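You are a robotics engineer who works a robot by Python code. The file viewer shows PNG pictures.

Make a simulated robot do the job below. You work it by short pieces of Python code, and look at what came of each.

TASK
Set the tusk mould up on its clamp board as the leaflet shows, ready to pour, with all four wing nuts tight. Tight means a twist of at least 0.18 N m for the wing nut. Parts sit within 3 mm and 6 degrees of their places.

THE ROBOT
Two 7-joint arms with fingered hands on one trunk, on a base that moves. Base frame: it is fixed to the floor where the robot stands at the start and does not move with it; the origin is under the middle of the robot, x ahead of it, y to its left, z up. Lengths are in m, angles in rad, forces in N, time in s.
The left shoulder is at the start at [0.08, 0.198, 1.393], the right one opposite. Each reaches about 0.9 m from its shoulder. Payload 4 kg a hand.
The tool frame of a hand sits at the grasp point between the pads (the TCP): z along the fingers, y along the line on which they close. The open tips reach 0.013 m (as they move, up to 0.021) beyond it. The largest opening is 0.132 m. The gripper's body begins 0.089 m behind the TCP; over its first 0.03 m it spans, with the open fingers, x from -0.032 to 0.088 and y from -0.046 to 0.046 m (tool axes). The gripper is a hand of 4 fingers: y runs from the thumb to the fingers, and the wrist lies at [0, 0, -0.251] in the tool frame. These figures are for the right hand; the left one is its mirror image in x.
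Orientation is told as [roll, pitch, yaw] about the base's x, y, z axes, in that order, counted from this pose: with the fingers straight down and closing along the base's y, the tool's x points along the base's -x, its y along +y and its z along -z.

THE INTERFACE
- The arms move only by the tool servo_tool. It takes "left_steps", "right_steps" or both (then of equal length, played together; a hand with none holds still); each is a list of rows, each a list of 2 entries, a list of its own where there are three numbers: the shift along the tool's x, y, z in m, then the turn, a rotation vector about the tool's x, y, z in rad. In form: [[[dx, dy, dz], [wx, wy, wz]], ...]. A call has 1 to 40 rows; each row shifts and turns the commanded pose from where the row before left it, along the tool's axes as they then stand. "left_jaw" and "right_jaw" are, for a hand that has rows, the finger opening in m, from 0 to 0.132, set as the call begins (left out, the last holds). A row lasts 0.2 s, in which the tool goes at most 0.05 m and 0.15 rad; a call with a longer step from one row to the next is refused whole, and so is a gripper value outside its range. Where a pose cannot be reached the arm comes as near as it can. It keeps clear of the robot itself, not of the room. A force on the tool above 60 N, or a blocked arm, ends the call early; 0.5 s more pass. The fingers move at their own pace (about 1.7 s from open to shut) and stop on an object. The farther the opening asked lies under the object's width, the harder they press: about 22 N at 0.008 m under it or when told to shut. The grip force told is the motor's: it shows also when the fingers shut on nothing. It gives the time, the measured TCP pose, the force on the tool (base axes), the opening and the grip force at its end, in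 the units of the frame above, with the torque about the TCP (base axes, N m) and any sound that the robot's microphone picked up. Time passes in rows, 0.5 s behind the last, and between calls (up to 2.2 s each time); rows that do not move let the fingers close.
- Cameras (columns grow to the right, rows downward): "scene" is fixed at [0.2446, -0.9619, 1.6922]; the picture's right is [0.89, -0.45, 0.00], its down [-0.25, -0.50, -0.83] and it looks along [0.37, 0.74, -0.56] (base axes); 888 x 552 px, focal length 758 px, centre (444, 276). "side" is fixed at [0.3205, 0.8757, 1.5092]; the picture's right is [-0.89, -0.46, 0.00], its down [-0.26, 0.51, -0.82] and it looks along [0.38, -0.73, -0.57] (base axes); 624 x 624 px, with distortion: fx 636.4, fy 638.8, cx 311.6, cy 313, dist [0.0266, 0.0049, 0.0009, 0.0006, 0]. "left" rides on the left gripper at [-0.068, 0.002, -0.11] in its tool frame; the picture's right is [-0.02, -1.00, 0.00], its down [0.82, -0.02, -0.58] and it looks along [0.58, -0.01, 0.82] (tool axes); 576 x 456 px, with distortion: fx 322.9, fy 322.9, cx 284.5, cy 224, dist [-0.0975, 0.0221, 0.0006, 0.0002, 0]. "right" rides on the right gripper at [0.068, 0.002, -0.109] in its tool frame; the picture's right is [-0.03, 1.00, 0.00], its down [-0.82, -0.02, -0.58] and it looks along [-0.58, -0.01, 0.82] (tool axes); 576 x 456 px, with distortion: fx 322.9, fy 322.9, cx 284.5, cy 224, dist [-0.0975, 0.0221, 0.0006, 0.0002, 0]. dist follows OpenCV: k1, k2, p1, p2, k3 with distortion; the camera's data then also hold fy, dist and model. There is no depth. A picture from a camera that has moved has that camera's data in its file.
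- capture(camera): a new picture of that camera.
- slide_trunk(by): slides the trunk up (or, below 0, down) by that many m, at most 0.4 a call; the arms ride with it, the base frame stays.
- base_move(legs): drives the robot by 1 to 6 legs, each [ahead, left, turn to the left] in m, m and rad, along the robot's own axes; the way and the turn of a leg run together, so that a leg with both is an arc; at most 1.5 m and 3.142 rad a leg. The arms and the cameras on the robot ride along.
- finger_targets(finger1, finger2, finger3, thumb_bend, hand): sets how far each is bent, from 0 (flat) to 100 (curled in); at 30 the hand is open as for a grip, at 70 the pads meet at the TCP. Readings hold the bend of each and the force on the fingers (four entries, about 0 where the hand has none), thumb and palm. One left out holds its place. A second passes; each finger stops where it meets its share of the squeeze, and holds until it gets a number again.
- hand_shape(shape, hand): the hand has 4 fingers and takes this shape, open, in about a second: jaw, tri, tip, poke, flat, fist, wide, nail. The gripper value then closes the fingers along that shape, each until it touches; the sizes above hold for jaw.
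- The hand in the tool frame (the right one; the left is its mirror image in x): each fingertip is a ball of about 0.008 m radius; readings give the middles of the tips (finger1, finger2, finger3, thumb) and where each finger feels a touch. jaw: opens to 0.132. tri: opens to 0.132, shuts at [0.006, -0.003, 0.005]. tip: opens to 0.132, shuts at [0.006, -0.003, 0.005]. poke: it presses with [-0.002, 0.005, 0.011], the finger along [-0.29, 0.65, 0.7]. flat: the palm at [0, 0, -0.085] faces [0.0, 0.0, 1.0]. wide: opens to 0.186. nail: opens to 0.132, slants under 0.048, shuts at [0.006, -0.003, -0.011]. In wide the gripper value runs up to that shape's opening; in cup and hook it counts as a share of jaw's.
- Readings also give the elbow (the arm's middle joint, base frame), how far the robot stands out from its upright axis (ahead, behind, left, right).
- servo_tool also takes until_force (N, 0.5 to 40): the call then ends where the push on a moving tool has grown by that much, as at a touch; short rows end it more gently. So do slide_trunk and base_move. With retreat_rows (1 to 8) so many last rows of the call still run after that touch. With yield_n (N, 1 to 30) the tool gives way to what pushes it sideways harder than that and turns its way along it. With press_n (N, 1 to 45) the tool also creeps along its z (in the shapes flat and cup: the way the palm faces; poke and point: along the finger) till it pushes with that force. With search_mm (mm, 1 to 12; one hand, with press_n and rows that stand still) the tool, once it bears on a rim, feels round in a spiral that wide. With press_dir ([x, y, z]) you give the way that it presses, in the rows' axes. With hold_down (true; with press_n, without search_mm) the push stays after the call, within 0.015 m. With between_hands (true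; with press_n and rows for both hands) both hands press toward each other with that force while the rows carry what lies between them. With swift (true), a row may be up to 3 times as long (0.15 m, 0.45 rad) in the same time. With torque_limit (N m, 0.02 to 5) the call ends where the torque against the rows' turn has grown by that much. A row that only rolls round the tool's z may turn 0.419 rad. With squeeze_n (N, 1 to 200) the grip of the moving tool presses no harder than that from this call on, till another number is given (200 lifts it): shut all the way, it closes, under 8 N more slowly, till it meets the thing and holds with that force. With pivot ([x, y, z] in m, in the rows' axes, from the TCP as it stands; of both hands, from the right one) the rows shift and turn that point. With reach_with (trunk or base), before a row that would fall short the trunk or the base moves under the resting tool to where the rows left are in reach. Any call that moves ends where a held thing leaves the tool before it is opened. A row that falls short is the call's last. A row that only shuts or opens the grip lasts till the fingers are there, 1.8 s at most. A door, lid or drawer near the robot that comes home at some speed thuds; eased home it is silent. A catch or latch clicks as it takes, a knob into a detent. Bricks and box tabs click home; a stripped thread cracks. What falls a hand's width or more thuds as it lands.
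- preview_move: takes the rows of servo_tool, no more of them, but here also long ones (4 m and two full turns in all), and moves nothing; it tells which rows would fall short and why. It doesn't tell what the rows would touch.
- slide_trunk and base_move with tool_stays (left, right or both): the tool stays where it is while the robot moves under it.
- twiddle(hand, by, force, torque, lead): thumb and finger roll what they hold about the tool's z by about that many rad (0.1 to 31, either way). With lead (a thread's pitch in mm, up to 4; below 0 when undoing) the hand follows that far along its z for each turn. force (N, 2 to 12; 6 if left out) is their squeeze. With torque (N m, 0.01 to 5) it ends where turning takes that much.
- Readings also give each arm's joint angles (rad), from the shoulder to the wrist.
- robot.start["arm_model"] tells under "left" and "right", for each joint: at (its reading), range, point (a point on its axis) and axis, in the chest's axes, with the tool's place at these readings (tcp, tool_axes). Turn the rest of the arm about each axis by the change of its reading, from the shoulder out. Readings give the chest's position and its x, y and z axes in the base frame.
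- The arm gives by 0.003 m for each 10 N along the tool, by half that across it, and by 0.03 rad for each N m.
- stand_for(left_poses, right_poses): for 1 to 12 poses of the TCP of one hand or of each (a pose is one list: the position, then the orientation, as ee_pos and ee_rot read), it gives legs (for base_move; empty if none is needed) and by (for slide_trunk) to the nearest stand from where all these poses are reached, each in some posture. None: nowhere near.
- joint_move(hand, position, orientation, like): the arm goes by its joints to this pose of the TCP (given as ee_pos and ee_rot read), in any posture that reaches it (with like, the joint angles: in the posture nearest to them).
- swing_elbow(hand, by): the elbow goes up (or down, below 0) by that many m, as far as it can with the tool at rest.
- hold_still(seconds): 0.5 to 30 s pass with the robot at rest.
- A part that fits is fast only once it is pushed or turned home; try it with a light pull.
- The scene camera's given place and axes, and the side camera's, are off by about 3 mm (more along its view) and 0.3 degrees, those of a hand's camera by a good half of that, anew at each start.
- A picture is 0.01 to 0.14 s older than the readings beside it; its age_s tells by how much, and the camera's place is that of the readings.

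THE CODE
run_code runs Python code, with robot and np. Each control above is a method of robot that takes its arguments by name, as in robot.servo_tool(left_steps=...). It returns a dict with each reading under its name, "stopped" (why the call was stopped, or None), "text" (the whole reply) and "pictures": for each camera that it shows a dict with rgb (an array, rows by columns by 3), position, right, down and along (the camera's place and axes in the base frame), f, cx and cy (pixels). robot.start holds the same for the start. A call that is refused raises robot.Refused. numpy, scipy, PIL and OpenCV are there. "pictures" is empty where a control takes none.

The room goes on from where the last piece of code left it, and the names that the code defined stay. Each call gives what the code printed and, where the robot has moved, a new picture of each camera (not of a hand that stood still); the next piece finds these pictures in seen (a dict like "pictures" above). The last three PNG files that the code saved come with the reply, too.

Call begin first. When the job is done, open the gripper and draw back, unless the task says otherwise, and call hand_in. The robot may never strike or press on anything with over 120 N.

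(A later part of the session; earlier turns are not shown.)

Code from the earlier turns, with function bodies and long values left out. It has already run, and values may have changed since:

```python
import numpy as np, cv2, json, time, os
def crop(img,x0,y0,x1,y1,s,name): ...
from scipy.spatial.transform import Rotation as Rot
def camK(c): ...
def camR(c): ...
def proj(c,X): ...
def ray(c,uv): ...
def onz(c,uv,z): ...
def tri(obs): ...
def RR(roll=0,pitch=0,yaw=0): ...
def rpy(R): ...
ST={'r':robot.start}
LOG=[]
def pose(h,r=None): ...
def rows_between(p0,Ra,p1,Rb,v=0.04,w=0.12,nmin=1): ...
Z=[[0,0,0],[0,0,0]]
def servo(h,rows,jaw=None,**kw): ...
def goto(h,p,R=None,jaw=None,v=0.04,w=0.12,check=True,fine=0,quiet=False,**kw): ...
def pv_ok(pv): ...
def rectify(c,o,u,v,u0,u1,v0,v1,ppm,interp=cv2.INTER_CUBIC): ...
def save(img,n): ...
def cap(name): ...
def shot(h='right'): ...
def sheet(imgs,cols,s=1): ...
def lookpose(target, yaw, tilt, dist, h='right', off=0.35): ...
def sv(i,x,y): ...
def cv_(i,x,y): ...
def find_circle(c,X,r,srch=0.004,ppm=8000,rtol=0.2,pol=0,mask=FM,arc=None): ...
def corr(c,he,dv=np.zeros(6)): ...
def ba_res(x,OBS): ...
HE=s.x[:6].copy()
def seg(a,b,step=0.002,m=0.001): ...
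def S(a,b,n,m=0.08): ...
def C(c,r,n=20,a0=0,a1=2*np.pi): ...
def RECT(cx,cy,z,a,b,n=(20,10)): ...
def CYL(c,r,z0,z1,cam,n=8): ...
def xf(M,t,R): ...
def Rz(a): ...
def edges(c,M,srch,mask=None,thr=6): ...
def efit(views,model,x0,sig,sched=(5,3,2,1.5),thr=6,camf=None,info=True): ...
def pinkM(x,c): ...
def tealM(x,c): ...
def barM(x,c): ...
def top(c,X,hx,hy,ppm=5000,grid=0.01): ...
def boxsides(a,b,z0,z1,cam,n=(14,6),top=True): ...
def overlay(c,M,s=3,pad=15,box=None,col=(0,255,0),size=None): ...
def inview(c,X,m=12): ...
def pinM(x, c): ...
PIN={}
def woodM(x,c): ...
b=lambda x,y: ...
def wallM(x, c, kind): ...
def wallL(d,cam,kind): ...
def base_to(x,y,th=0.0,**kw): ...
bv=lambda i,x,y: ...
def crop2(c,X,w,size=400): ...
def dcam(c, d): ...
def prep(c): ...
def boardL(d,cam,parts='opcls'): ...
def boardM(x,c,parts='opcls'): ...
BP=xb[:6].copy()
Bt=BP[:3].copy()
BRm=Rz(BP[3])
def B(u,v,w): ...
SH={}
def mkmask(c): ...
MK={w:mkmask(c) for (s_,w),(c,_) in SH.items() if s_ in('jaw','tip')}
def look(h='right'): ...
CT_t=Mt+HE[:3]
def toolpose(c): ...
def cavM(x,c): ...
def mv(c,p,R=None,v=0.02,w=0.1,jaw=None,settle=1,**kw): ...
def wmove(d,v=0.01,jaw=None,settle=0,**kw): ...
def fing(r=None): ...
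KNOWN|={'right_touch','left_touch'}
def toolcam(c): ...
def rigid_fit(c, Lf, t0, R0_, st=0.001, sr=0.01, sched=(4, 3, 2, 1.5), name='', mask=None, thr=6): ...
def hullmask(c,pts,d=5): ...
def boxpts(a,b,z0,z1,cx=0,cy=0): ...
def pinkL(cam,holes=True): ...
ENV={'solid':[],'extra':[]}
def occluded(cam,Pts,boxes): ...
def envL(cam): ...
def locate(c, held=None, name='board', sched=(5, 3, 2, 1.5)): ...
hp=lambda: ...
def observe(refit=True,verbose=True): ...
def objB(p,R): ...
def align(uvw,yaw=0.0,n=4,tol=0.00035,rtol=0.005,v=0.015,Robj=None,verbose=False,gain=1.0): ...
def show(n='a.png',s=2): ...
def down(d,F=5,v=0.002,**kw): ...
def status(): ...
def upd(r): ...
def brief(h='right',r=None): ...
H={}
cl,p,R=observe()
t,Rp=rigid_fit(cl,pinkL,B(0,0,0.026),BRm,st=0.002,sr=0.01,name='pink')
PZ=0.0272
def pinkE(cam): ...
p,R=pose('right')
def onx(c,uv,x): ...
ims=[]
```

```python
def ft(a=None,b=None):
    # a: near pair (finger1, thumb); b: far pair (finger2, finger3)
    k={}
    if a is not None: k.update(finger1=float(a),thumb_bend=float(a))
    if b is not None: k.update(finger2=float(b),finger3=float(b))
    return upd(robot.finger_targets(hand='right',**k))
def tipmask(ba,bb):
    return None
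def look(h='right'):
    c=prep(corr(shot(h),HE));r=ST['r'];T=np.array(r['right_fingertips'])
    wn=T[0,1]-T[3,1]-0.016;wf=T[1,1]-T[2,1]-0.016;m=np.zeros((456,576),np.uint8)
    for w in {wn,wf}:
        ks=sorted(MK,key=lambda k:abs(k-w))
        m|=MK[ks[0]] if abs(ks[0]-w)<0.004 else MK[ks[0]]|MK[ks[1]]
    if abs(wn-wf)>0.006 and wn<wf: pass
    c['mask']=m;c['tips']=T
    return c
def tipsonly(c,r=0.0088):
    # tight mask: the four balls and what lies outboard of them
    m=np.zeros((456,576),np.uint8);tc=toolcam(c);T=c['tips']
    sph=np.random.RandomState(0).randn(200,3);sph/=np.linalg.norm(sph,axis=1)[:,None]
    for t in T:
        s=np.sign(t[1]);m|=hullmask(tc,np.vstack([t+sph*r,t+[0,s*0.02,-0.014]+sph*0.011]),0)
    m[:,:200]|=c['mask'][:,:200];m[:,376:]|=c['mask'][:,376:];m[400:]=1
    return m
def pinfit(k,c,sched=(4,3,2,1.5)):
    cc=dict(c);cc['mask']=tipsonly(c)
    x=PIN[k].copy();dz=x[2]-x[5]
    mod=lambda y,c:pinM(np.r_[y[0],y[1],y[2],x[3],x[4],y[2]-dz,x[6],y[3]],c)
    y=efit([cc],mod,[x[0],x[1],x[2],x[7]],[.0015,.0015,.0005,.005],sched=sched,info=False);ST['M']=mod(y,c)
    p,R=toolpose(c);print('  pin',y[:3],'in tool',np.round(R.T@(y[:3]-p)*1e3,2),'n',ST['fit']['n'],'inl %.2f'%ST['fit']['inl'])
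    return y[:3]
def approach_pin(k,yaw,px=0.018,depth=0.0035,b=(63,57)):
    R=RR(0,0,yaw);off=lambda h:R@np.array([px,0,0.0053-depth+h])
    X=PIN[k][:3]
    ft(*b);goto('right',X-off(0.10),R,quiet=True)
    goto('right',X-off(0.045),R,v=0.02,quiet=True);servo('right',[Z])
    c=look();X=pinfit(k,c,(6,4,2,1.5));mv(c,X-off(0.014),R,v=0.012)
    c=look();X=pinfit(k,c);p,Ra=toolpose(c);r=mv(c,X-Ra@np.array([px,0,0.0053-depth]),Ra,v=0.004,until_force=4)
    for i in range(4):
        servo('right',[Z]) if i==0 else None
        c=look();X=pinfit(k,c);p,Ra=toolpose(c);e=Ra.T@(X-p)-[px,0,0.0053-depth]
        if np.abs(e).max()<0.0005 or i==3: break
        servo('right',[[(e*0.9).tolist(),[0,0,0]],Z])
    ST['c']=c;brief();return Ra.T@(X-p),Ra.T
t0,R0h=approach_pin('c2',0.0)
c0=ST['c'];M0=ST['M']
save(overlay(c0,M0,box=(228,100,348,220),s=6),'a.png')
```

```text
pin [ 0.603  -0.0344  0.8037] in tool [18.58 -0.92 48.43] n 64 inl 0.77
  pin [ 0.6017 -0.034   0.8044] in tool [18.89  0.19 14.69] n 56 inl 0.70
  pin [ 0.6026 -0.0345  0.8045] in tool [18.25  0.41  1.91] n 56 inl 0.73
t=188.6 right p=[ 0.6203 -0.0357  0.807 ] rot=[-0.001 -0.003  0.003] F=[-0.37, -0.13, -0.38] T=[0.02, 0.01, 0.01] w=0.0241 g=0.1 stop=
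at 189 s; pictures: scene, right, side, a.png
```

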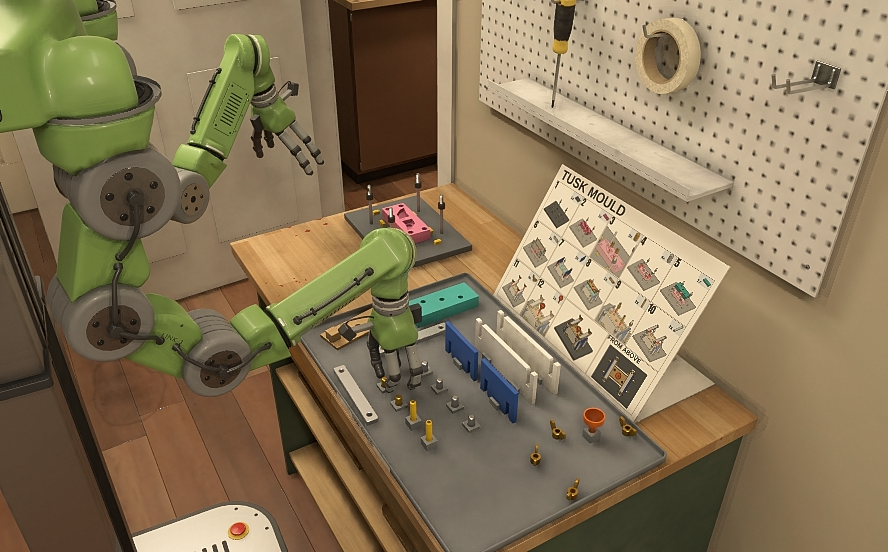

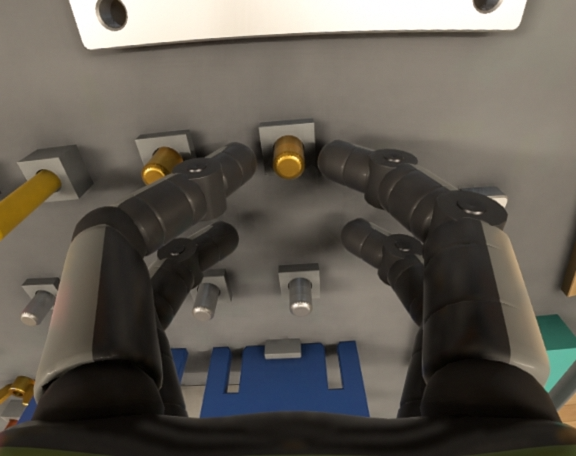

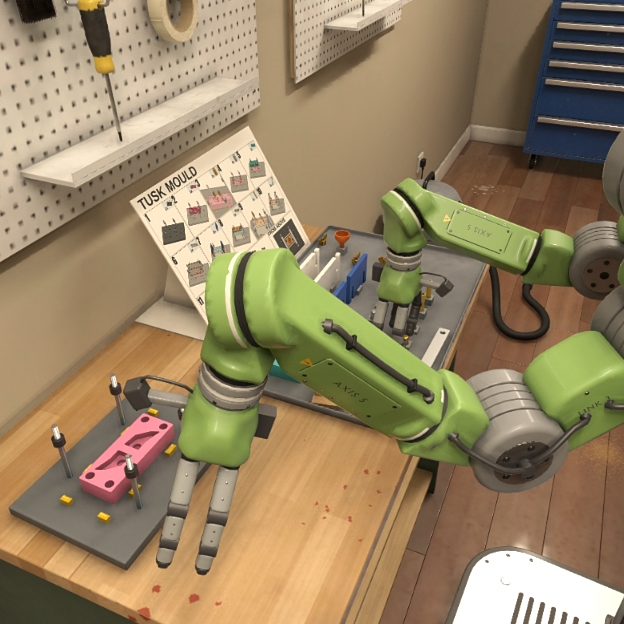

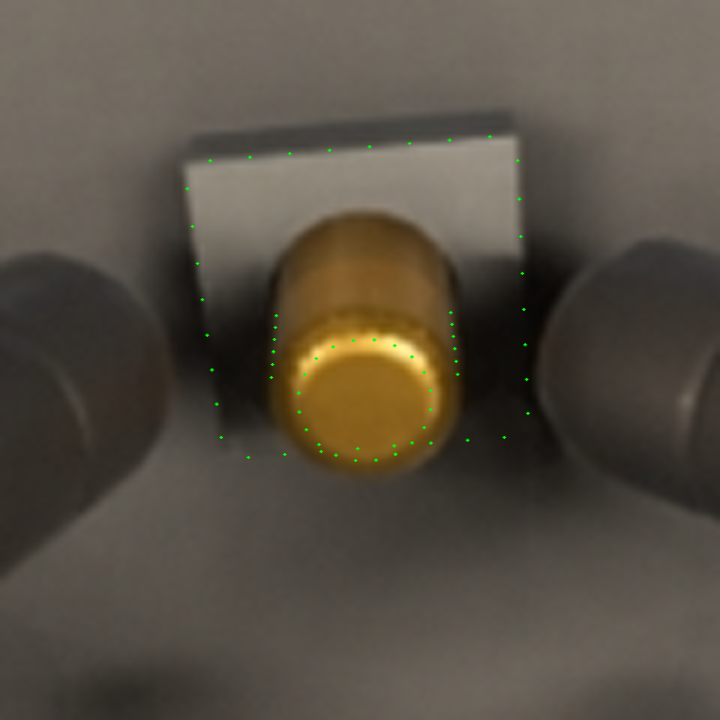

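```python
ft(70);brief();fing();c1=look()
wmove([0,0,0.012],v=0.003,settle=1);brief();fing()
wmove([0,0,0.05],v=0.015,settle=1);c2=look();brief();fing()
def zoom(c,box=(243,105,333,205),s=5): return cv2.resize(c['rgb'][box[1]:box[3],box[0]:box[2]],None,fx=s,fy=s,interpolation=cv2.INTER_CUBIC)
def pinL(cam,r=0.006,rt=0.0042,L=0.022,ch=0.0018):
    an=np.arctan2(cam[1],cam[0])
    return np.vstack([C((0,0,0),rt,16),C((0,0,-ch),r,12,an+np.pi*0.55,an+np.pi*1.45),C((0,0,-L+ch),r,14,an-1.25,an+1.25),CYL(np.zeros(2),r,-L+ch+0.001,-0.011,cam,4)])
Mh=xf(pinL(R0h.T@(CT_t-t0)),t0,R0h)
save(sheet([zoom(c0),zoom(c1),overlay(toolcam(c2),Mh,box=(243,105,333,205),s=5)],3),'a.png')
```

```text
t=189.8 right p=[ 0.6204 -0.0357  0.8086] rot=[-0.001 -0.003  0.003] F=[0.04, -0.42, 0.61] T=[-0.02, -0.02, 0.02] w=0.0085 g=5.8 stop=
   fingers [4.7, 0.0, 0.0, 0.0, 6.7, 0.0] [[18.3, 15.8, 7.4], [-18.3, 31.5, 5.2], [-17.6, -31.1, 4.3], [17.8, -6.4, 5.2]]
t=190.9 right p=[ 0.6205 -0.0334  0.8177] rot=[-0.001 -0.005  0.003] F=[-0.6, 0.5, -0.4] T=[-0.01, 0.02, -0.01] w=0.0085 g=5.7 stop=
   fingers [5.5, 0.1, 0.0, 0.1, 5.4, 0.1] [[17.4, 17.3, 8.4], [-18.3, 31.5, 5.2], [-17.6, -31.1, 4.3], [17.4, -6.6, 4.9]]
t=192.2 right p=[ 0.6214 -0.0343  0.8685] rot=[-0.001 -0.005  0.003] F=[0.7, 0.2, -0.1] T=[0.02, 0.0, 0.01] w=0.0085 g=5.6 stop=
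   fingers [5.6, 0.0, 0.0, 0.1, 5.5, 0.1] [[17.4, 17.3, 8.4], [-18.3, 31.5, 5.2], [-17.6, -31.1, 4.3], [17.4, -6.6, 4.9]]
at 192 s; pictures: scene, right, side, a.png
```

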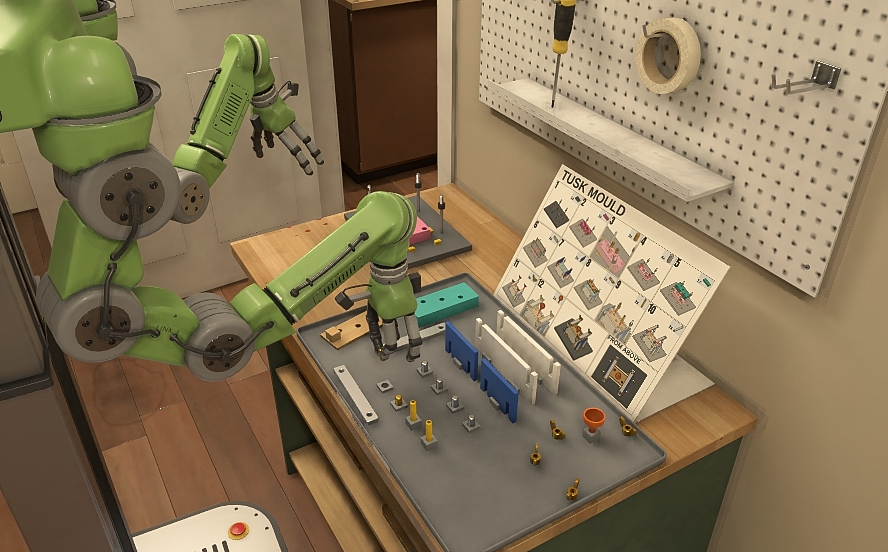

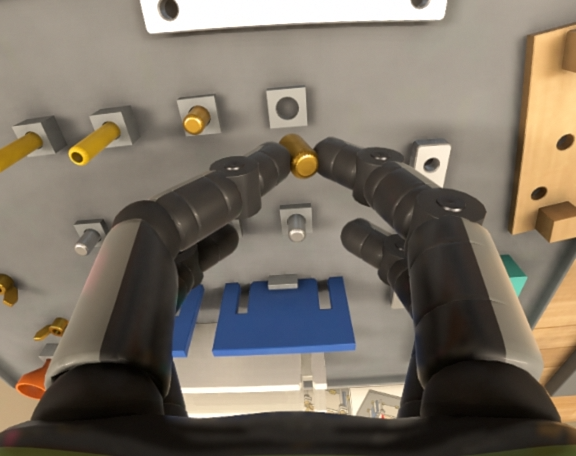

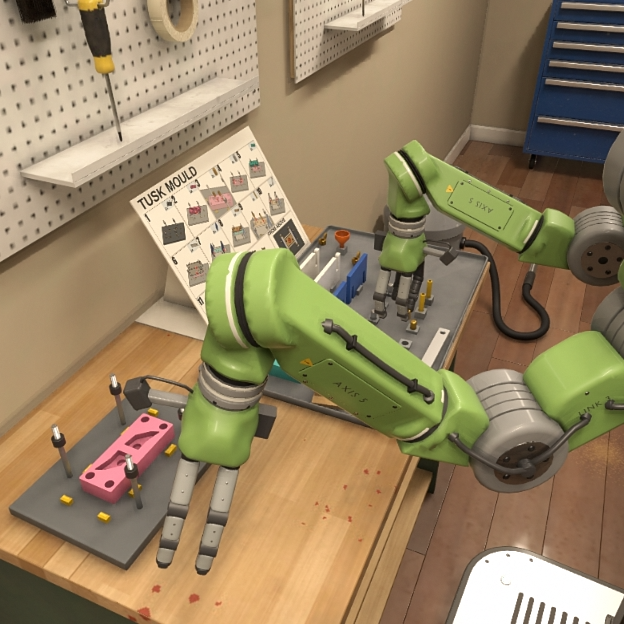

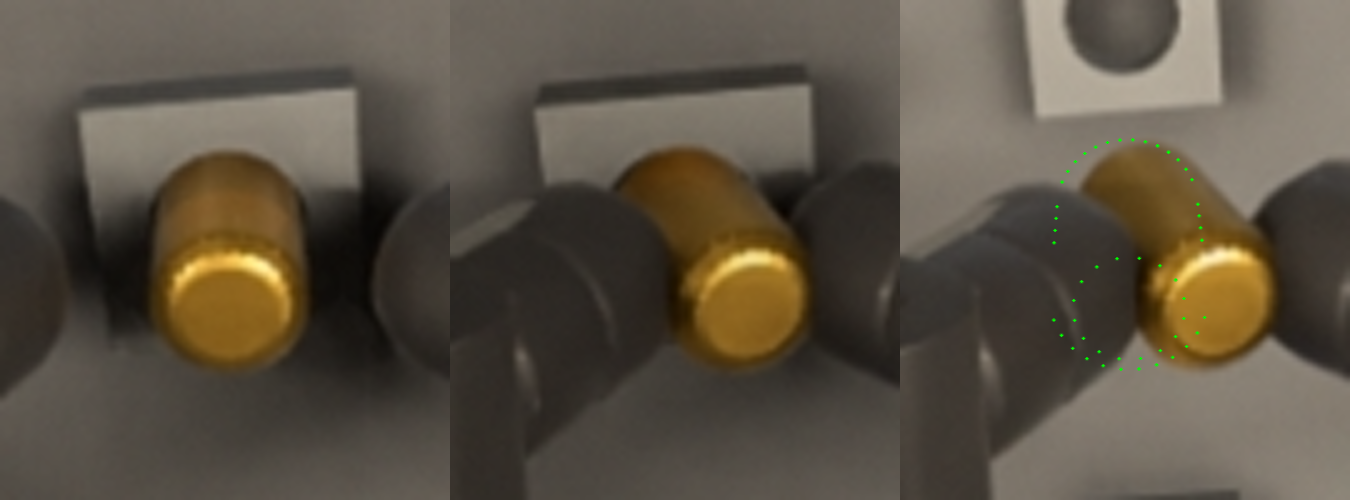

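```python
cc=toolcam(c2);cc['mask']=tipsonly(c2,0.008)
Ri=Rot.from_euler('x',0.27).as_matrix()@R0h
best=None
ims=[]
for a in(0.27,-0.27):
    Ri=Rot.from_euler('x',a).as_matrix()@R0h
    t,R=rigid_fit(cc,pinL,t0+[0,0.006,0],Ri,st=np.array([.001,.001,.0007]),sr=np.array([0.08,0.05,0.001]),name='held',sched=(4,3,2,1.5),thr=4)
    print(t*1e3,R[:,2],(t+R@[0,0,-0.022])*1e3);ims.append(overlay(cc,ST['M'],box=(243,105,333,205),s=5))
    if best is None or ST['fit']['inl']>best[0]: best=(ST['fit']['inl'],t,R)
save(sheet(ims,2),'a.png')
print(ST['r']['text'][ST['r']['text'].find('right_ee_pos'):])
```

```text
held n=33 med=0.11 inl=0.94 d(mm)=[ 0.79  0.66 -0.99] r(mrad)=[  7.4 -35.1   0. ]
[19.0372  7.0714  0.9165] [ 0.0307  0.272  -0.9618] [18.3609  1.087  22.0762]
  held n=23 med=0.25 inl=0.65 d(mm)=[ 0.49  1.07 -0.52] r(mrad)=[224.  -39.7   0. ]
[18.7421  7.484   1.3846] [ 0.0361 -0.048  -0.9982] [17.9486  8.539  23.345 ]
right_ee_pos: [0.6214, -0.0343, 0.8685]
right_ee_rot: [-0.001, -0.005, 0.003]
right_ft_force: [0.7, 0.2, -0.1]
right_wrist_torque: [0.02, 0.0, 0.01]
right_grip_width: 0.0085
right_grasp_force: 5.6
right_shape: fingers
right_bend: [63.0, 56.0, 56.0, 70.0]
right_finger forces: [5.6, 0.0, 0.0, 0.1, 5.5, 0.1]
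right_fingertips: [[0.0174, 0.0173, 0.0084], [-0.0183, 0.0315, 0.0052], [-0.0176, -0.0311, 0.0043], [0.0174, -0.0066, 0.0049]]
right_touch: [[0.0185, 0.0125, 0.0073], -, -, [0.018, -0.0009, 0.0075]]
right_joint angles: [-0.192, -0.414, 1.094, 1.286, 2.1, 2.569, 0.712]
right_elbow: [0.3275, -0.0872, 1.0371]
right joints allow a turn about the tool's z of: [2.443, -4.014]
trunk travel left (down, up): [-0.704, 0.136]
robot x, y, heading: [0.1843, 0.0998, -0.007]
stands out: [0.507, 0.275, 0.536, 0.276]
chest position: [0.186, 0.0988, 1.2988]
chest axes: [[1.0, -0.0093, -0.0016], [0.0093, 1.0, -0.0007], [0.0016, 0.0007, 1.0]]
at 192 s; pictures: a.png
```

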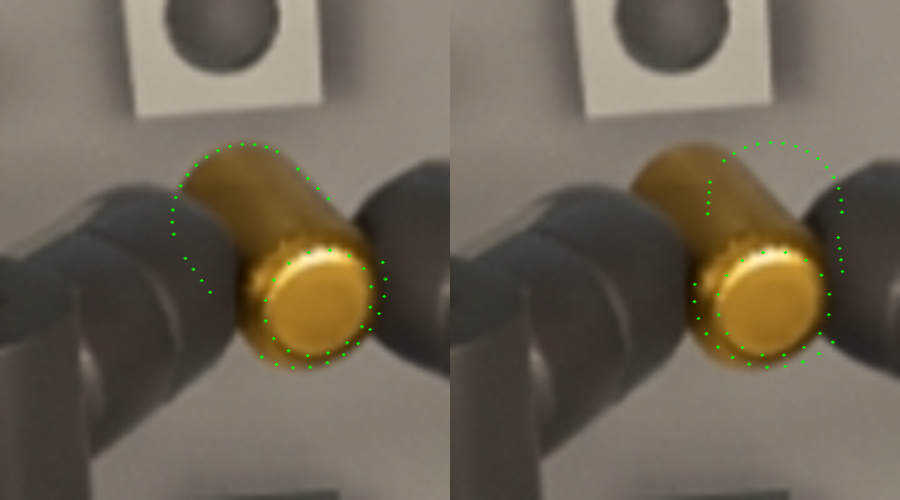

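```python
_,Ht,HR=best
pb=Ht+HR@[0,0,-0.022]
ft(None,65);fing()
Rn=RR(0,0,0)@Rot.from_euler('x',-0.17).as_matrix();print('pin axis in world',Rn@HR[:,2])
def holder_fit(k,c,hold=None):
    x=PIN[k];cc=dict(c);cc['mask']=tipsonly(c)
    if hold is not None: cc['mask']|=hullmask(toolcam(c),hold,3)
    mod=lambda y,c:xf(np.vstack([RECT(0,0,0,x[6],x[6],(10,10)),C((0,0,0),0.0065,16)]),y[:3],Rz(y[3]))
    y=efit([cc],mod,[x[0],x[1],x[5],x[7]],[.0015,.0015,.0005,.005],sched=(5,3,2,1.5),info=False);print('  holder',y,ST['fit']);return y[:3]
def cylpts(r,z0,z1): return np.vstack([C((0,0,z),r,12)[:,:3] for z in(z0,z1)])
hold=cylpts(0.006,-0.022,0)@HR.T+Ht
if (Rn@HR[:,2])[2]>0.99:
    X=PIN['c2'][[0,1,5]]
    goto('right',X+[0,0,0.04]-Rn@pb,Rn,v=0.01,w=0.05);servo('right',[Z])
    c=look();X=holder_fit('c2',c,hold);mv(c,X+[0,0,0.006]-Rn@pb,Rn,v=0.008)
    for i in range(3):
        c=look();X=holder_fit('c2',c,hold);p,R=toolpose(c);e=X+[0,0,0.004]-(p+R@pb);print(e*1e3)
        if np.abs(e[:2]).max()<0.0004: break
        mv(c,p+e,R)
    down(0.012,F=2,v=0.0015);fing();c=look();p,R=toolpose(c);print('pin bottom',p+R@pb)
    save(zoom(c),'a.png')
```

```text
fingers [4.0, 0.0, 0.0, 0.0, 4.0, 0.0] [[17.6, 13.8, 7.3], [-17.9, 16.5, 5.5], [-18.1, -16.8, 4.9], [17.7, -9.9, 4.6]]
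pin axis in world [-0.0307  0.1054  0.994 ]
t=194.7 right p=[ 0.6197 -0.0384  0.8517] rot=[ 0.168 -0.005 -0.005] F=[-0.9, 0.9, -0.8] T=[-0.01, 0.02, 0.0] w=0.0081 g=6.3 stop=
  holder [ 0.603  -0.0345  0.7893  0.0637] {'n': np.int64(45), 'med': np.float64(0.09422636049911617), 'inl': np.float64(1.0)}
  holder [ 0.6029 -0.0345  0.789   0.0665] {'n': np.int64(28), 'med': np.float64(0.09045356349083175), 'inl': np.float64(1.0)}
[-0.2062  0.5374 -1.959 ]
  holder [ 0.6022 -0.034   0.7896  0.0616] {'n': np.int64(26), 'med': np.float64(0.10388267961995706), 'inl': np.float64(0.8846153846153846)}
[ 0.2007  0.1013 -0.2361]
t=199.2 right p=[ 0.62   -0.0387  0.8059] rot=[0.177 0.003 0.003] F=[-0.1, -0.5, -0.5] T=[0.03, -0.01, 0.01] w=0.0081 g=5.3 stop=stopped in row 8 (right hand): the force on the tool changed by as much as 
   fingers [6.1, 0.0, 0.1, 0.0, 6.3, 0.0] [[18.1, 17.3, 7.8], [-17.9, 16.5, 5.5], [-18.1, -16.8, 4.9], [18.5, -5.7, 4.9]]
pin bottom [ 0.6021 -0.034   0.7846]
at 199 s; pictures: scene, right, side, a.png
```

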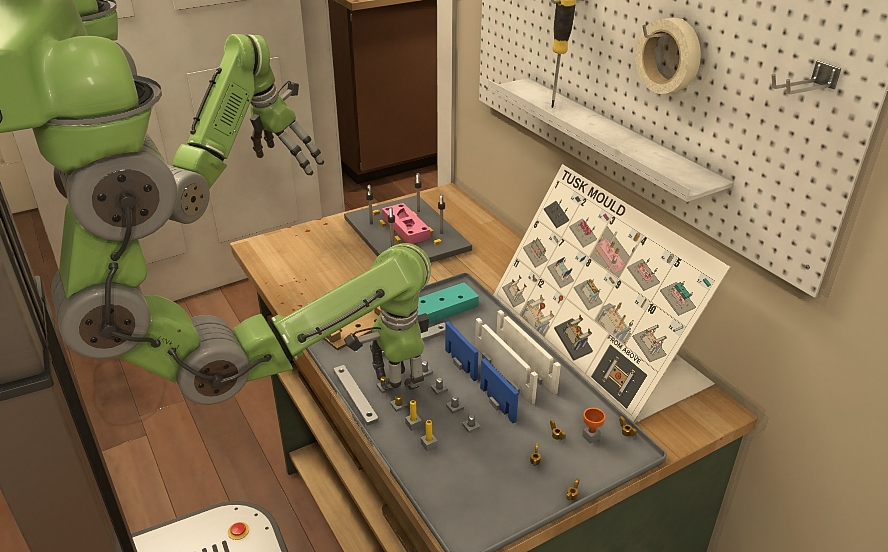

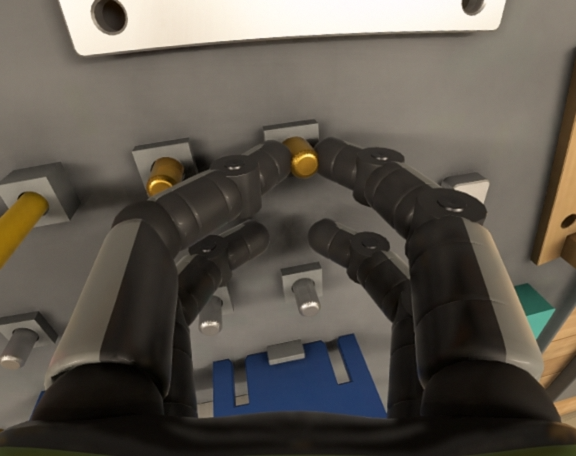

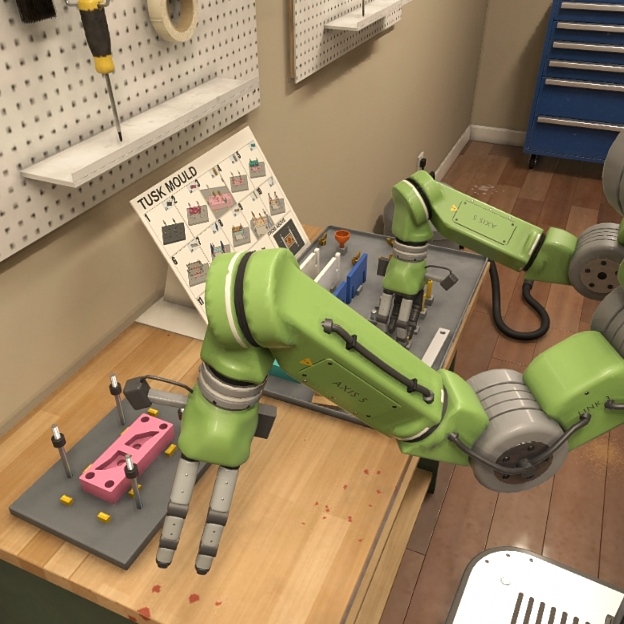

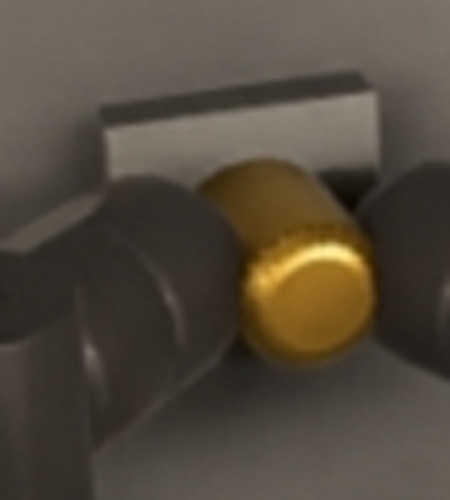

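```python
ft(62,62);wmove([0,0,0.03],v=0.01)
upd(robot.hand_shape(shape='tip',hand='right')) if False else None
def approach_pin(k,yaw,px=0.018,depth=0.0035,jaw=0.024,high=0.10,pitch=0.0):
    R=RR(0,pitch,yaw);P_=np.array([px,0,0.0053])
    tp=lambda X,h,R:X+[0,0,h-depth]-R@P_
    X=PIN[k][:3]
    if high: goto('right',tp(X,high,R),R,quiet=True,jaw=jaw)
    goto('right',tp(X,0.045,R),R,v=0.02,quiet=True,jaw=jaw);servo('right',[Z])
    c=look();X=pinfit(k,c,(6,4,2,1.5));mv(c,tp(X,0.014,R),R,v=0.012)
    c=look();X=pinfit(k,c);p,Ra=toolpose(c);r=mv(c,tp(X,0,Ra),Ra,v=0.004,until_force=4)
    for i in range(4):
        servo('right',[Z]) if i==0 else None
        c=look();X=pinfit(k,c);p,Ra=toolpose(c);e=Ra.T@(tp(X,0,Ra)-p)
        if np.abs(e).max()<0.0005 or i==3: break
        servo('right',[[(e*0.9).tolist(),[0,0,0]],Z])
    ST['c']=c;brief();return Ra.T@(X-p),Ra.T
p,R=pose('right');goto('right',p+[0,0,0.04],RR(0,0,0),v=0.02)
upd(robot.hand_shape(shape='tip',hand='right'))
servo('right',[Z],0.024)
t0,R0h=approach_pin('c2',0.0,high=0);c0=ST['c']
servo('right',[Z],0.004,squeeze_n=7);servo('right',[Z,Z]);brief();fing();c1=look()
save(sheet([zoom(c0),zoom(c1)],2),'a.png')
```

```text
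t=202.2 right p=[ 0.6203 -0.0386  0.8757] rot=[ 0.003  0.001 -0.006] F=[-0.5, 0.6, -0.2] T=[0.02, 0.02, 0.0] w=0.0269 g=0.1 stop=
  pin [ 0.6025 -0.035   0.8045] in tool [17.9   0.7  46.39] n 64 inl 0.67
  pin [ 0.6026 -0.0342  0.805 ] in tool [18.4  -0.51 16.2 ] n 60 inl 0.82
  pin [ 0.6026 -0.0336  0.8044] in tool [17.79  0.24  1.55] n 59 inl 0.68
t=209.7 right p=[ 0.6206 -0.0342  0.8057] rot=[-0.004  0.002  0.005] F=[-0.24, -0.04, -0.32] T=[0.05, 0.0, -0.02] w=0.0246 g=0.2 stop=
t=211.5 right p=[ 0.6206 -0.0342  0.8056] rot=[-0.004  0.002  0.005] F=[0.22, 0.29, 0.26] T=[0.0, -0.03, 0.0] w=0.0081 g=7.1 stop=
   fingers [6.0, 0.1, 0.1, 0.0, 6.0, 0.1] [[17.9, 11.3, 5.2], [-18.6, 6.9, 3.0], [-18.1, -4.6, 3.6], [17.7, -12.1, 5.4]]
at 212 s; pictures: scene, right, side, a.png
```

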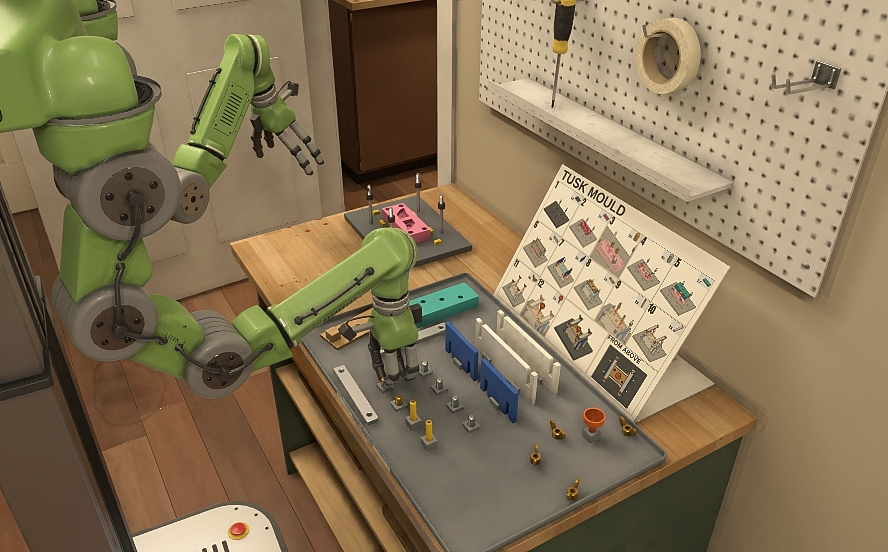

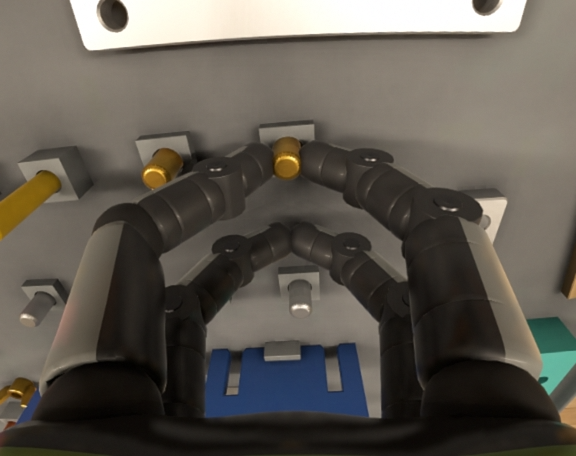

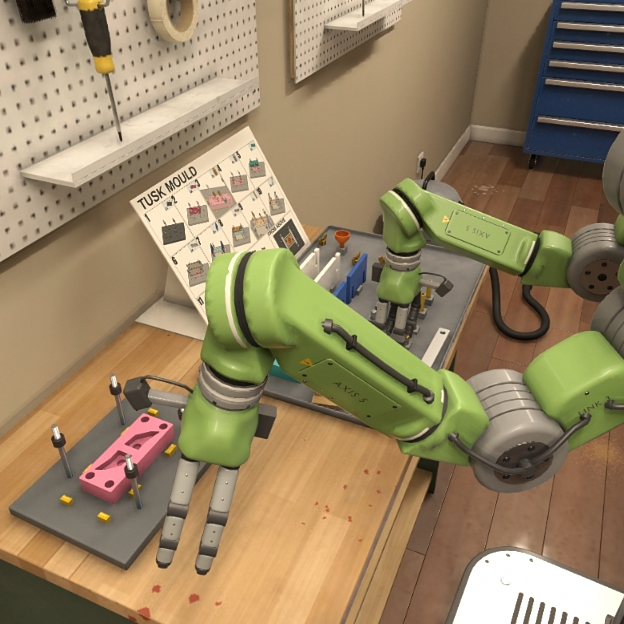

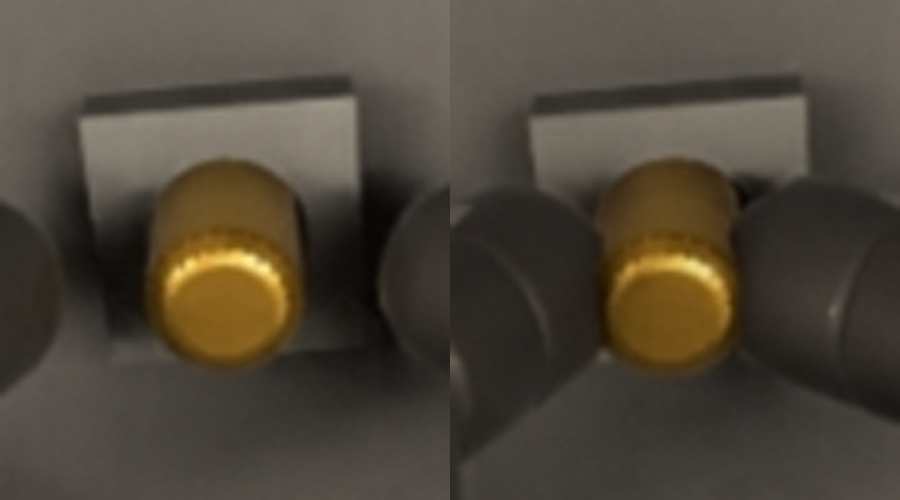

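```python
def lift_pin(t0,R0h,L=0.022,rt=0.0042):
    global H
    wmove([0,0,0.012],v=0.003);wmove([0,0,0.05],v=0.015,settle=1);c=look();brief();fing()
    H={'t':t0,'R':R0h,'L':lambda cam:pinL(cam,L=L,rt=rt),'pts':cylpts(0.0062,-L,0),'mask':tipsonly(c,0.0075),'len':L,
       'st':np.array([.0005,.0007,.0002]),'sr':np.array([0.03,0.03,0.0001]),'sched':(3,2,1.5)}
    H['t'],H['R']=rigid_fit(toolcam(c),H['L'],t0,R0h,st=H['st'],sr=H['sr'],name='held',mask=H['mask'],sched=(4,3,2,1.5),thr=4)
    print('  top',H['t']*1e3,'axis',H['R'][:,2],'bottom',(H['t']+H['R']@[0,0,-L])*1e3)
    H['t0'],H['R0']=H['t'].copy(),H['R'].copy();H['ref']=c
    return overlay(toolcam(c),ST['M'],box=pinbox(),s=5)
def pinbox():
    u,v=proj(toolcam({}),H['t']+H['R']@[0,0,-0.008])[0];return (int(u)-45,int(v)-50,int(u)+45,int(v)+50)
im=lift_pin(t0,R0h)
def to_board(z=0.97,y=0.60):
    p,R=pose('right');goto('right',[p[0],p[1],z],R,v=0.025,quiet=True)
    bx,by,_=ST['r']['robot x, y, heading']
    goto('right',[bx+0.52,by-0.19,z],R,v=0.03,quiet=True)
    base_to(0.24,y)
to_board()
Rb=RR(0,0,BP[3]-np.pi/2)
goto('right',B(0.017,0,0.13)-Rb@H['t'],Rb,v=0.03);servo('right',[Z])
def pin_observe(verbose=False):
    c=look()
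    H['t'],H['R']=rigid_fit(toolcam(c),H['L'],H['t0'],H['R0'],st=H['st'],sr=H['sr'],name='held' if verbose else '',mask=H['mask'],sched=H['sched'],thr=4);ST['Mh']=ST['M'];ST['hfit']=ST['fit']
    cl=locate(c,H['pts']@H['R'].T+H['t'],name='board' if verbose else '')
    ST['c']=c;ST['cl']=cl;return (cl,*toolpose(cl))
cl,p,R=pin_observe(True)
save(sheet([im,overlay(toolcam(ST['c']),ST['Mh'],box=pinbox(),s=5)],2),'b.png');show()
```

```text
t=214.0 right p=[ 0.6202 -0.0347  0.8687] rot=[-0.004  0.001 -0.001] F=[-0.7, -0.6, -0.4] T=[-0.03, 0.02, 0.02] w=0.0081 g=6.8 stop=
   fingers [5.9, 0.0, 0.1, 0.0, 5.9, 0.1] [[17.9, 11.3, 5.2], [-18.6, 6.9, 3.0], [-18.1, -4.6, 3.6], [17.7, -12.1, 5.4]]
  held n=42 med=0.07 inl=0.79 d(mm)=[-1.32 -0.82  2.4 ] r(mrad)=[-1.9 35.3 -0. ]
  top [16.471  -0.5876  3.947 ] axis [-0.0317 -0.006  -0.9995] bottom [17.1686 -0.4555 25.9355]
Traceback (most recent call last):
  File "code37", line 10, in lift_pin
    return overlay(toolcam(c),ST['M'],box=pinbox(),s=5)
                                          ~~~~~~^^
  File "code37", line 12, in pinbox
    u,v=proj(toolcam({}),H['t']+H['R']@[0,0,-0.008])[0];return (int(u)-45,int(v)-50,int(u)+45,int(v)+50)
        ~~~~^^^^^^^^^^^^^^^^^^^^^^^^^^^^^^^^^^^^^^^^
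  File "code2", line 11, in proj
    X=np.atleast_2d(np.array(X,float)); K,d=camK(c)
                                            ~~~~^^^
  File "code2", line 6, in camK
    return np.array([[c['f'],0,c['cx']],[0,c.get('fy',c['f']),c['cy']],[0,0,1.]]), np.array(c.get('dist',np.zeros(5)),float)
                      ~^^^^^
KeyError: 'f'
at 214 s; pictures: scene, right, side
```

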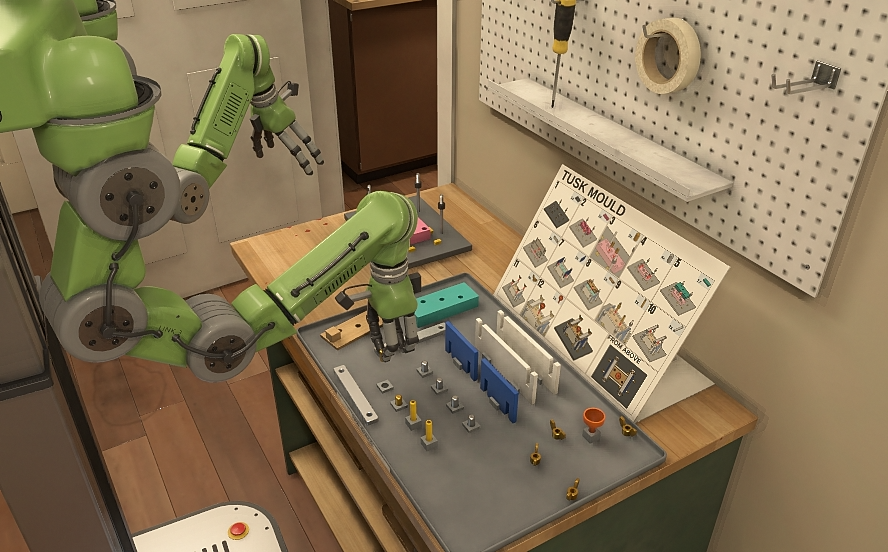

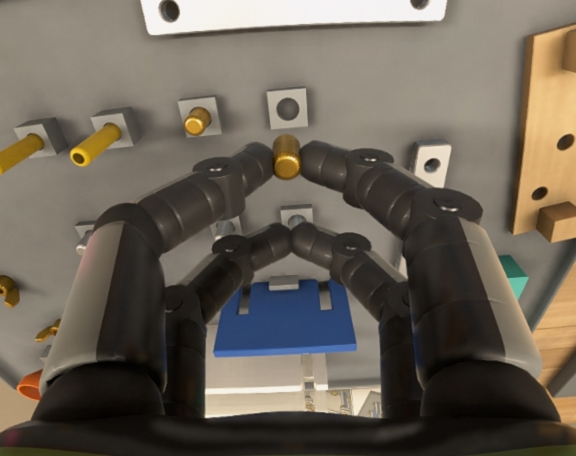

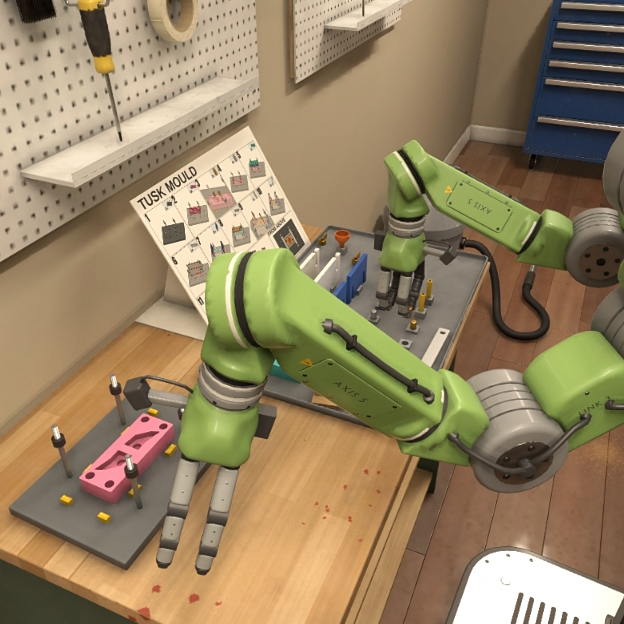

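```python
def pinbox():
    u,v=proj(toolcam(H['ref']),H['t']+H['R']@[0,0,-0.008])[0];return (int(u)-45,int(v)-50,int(u)+45,int(v)+50)
c=H['ref'];cc=toolcam(c);cc['mask']=H['mask']
mod=lambda x,c:xf(pinL(R0h.T@(CT_t-t0),r=x[2],rt=x[3],L=x[4]),t0+[x[0],x[1],0],R0h)
x=efit([cc],mod,[0,0,0.006,0.0042,0.022],[.0005,.0007,.0003,.0003,.002],sched=(4,3,2,1.5),thr=4)
im=overlay(cc,mod(x,cc),box=pinbox(),s=5)
H['st']=np.array([.0005,.0007,0]);H['sr']=np.array([0.03,0.02,0]);H['t']=H['t0']=t0+[x[0],x[1],0];H['R']=H['R0']=R0h.copy()
CORE=dict(r=x[2],rt=x[3],L=x[4]);H['L']=lambda cam:pinL(cam,**CORE)
def to_board(z=0.97,y=0.60):
    p,R=pose('right');goto('right',[p[0],p[1],z],R,v=0.025,quiet=True)
    bx,by,_=ST['r']['robot x, y, heading']
    goto('right',[bx+0.52,by-0.19,z],R,v=0.03,quiet=True)
    base_to(0.24,y)
to_board()
Rb=RR(0,0,BP[3]-np.pi/2)
goto('right',B(0.017,0,0.15)-Rb@H['t'],Rb,v=0.03);servo('right',[Z])
def pin_observe(verbose=False):
    c=look()
    H['t'],H['R']=rigid_fit(toolcam(c),H['L'],H['t0'],H['R0'],st=H['st'],sr=H['sr'],name='held' if verbose else '',mask=H['mask'],sched=H['sched'],thr=4);ST['Mh']=ST['M'];ST['hfit']=ST['fit']
    cl=locate(c,H['pts']@H['R'].T+H['t'],name='board' if verbose else '')
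    ST['c']=c;ST['cl']=cl;return (cl,*toolpose(cl))
cl,p,R=pin_observe(True)
save(sheet([im,overlay(toolcam(ST['c']),ST['Mh'],box=pinbox(),s=5)],2),'b.png');show()
```

```text
fit n=37 med=0.08 inl=0.92 [-0.     -0.0008  0.0059  0.0051  0.0229]
base [0.2431, 0.5982, -0.008] chest [0.243, 0.5991, 1.3025] None
t=221.6 right p=[0.8717 0.4489 0.9501] rot=[0.    0.002 0.025] F=[0.1, 0.1, 0.1] T=[0.0, -0.01, 0.0] w=0.0081 g=6.3 stop=
  held n=37 med=0.18 inl=0.78 d(mm)=[ 0.13 -0.01  0.  ] r(mrad)=[-5.1  9.4  0. ]
  board n=284 med=0.13 inl=0.96 d(mm)=[-0.88 -0.16 -0.77] r(mrad)=[-0.3  1.2  2.2]
at 222 s; pictures: scene, right, left, side, b.png, a.png
```

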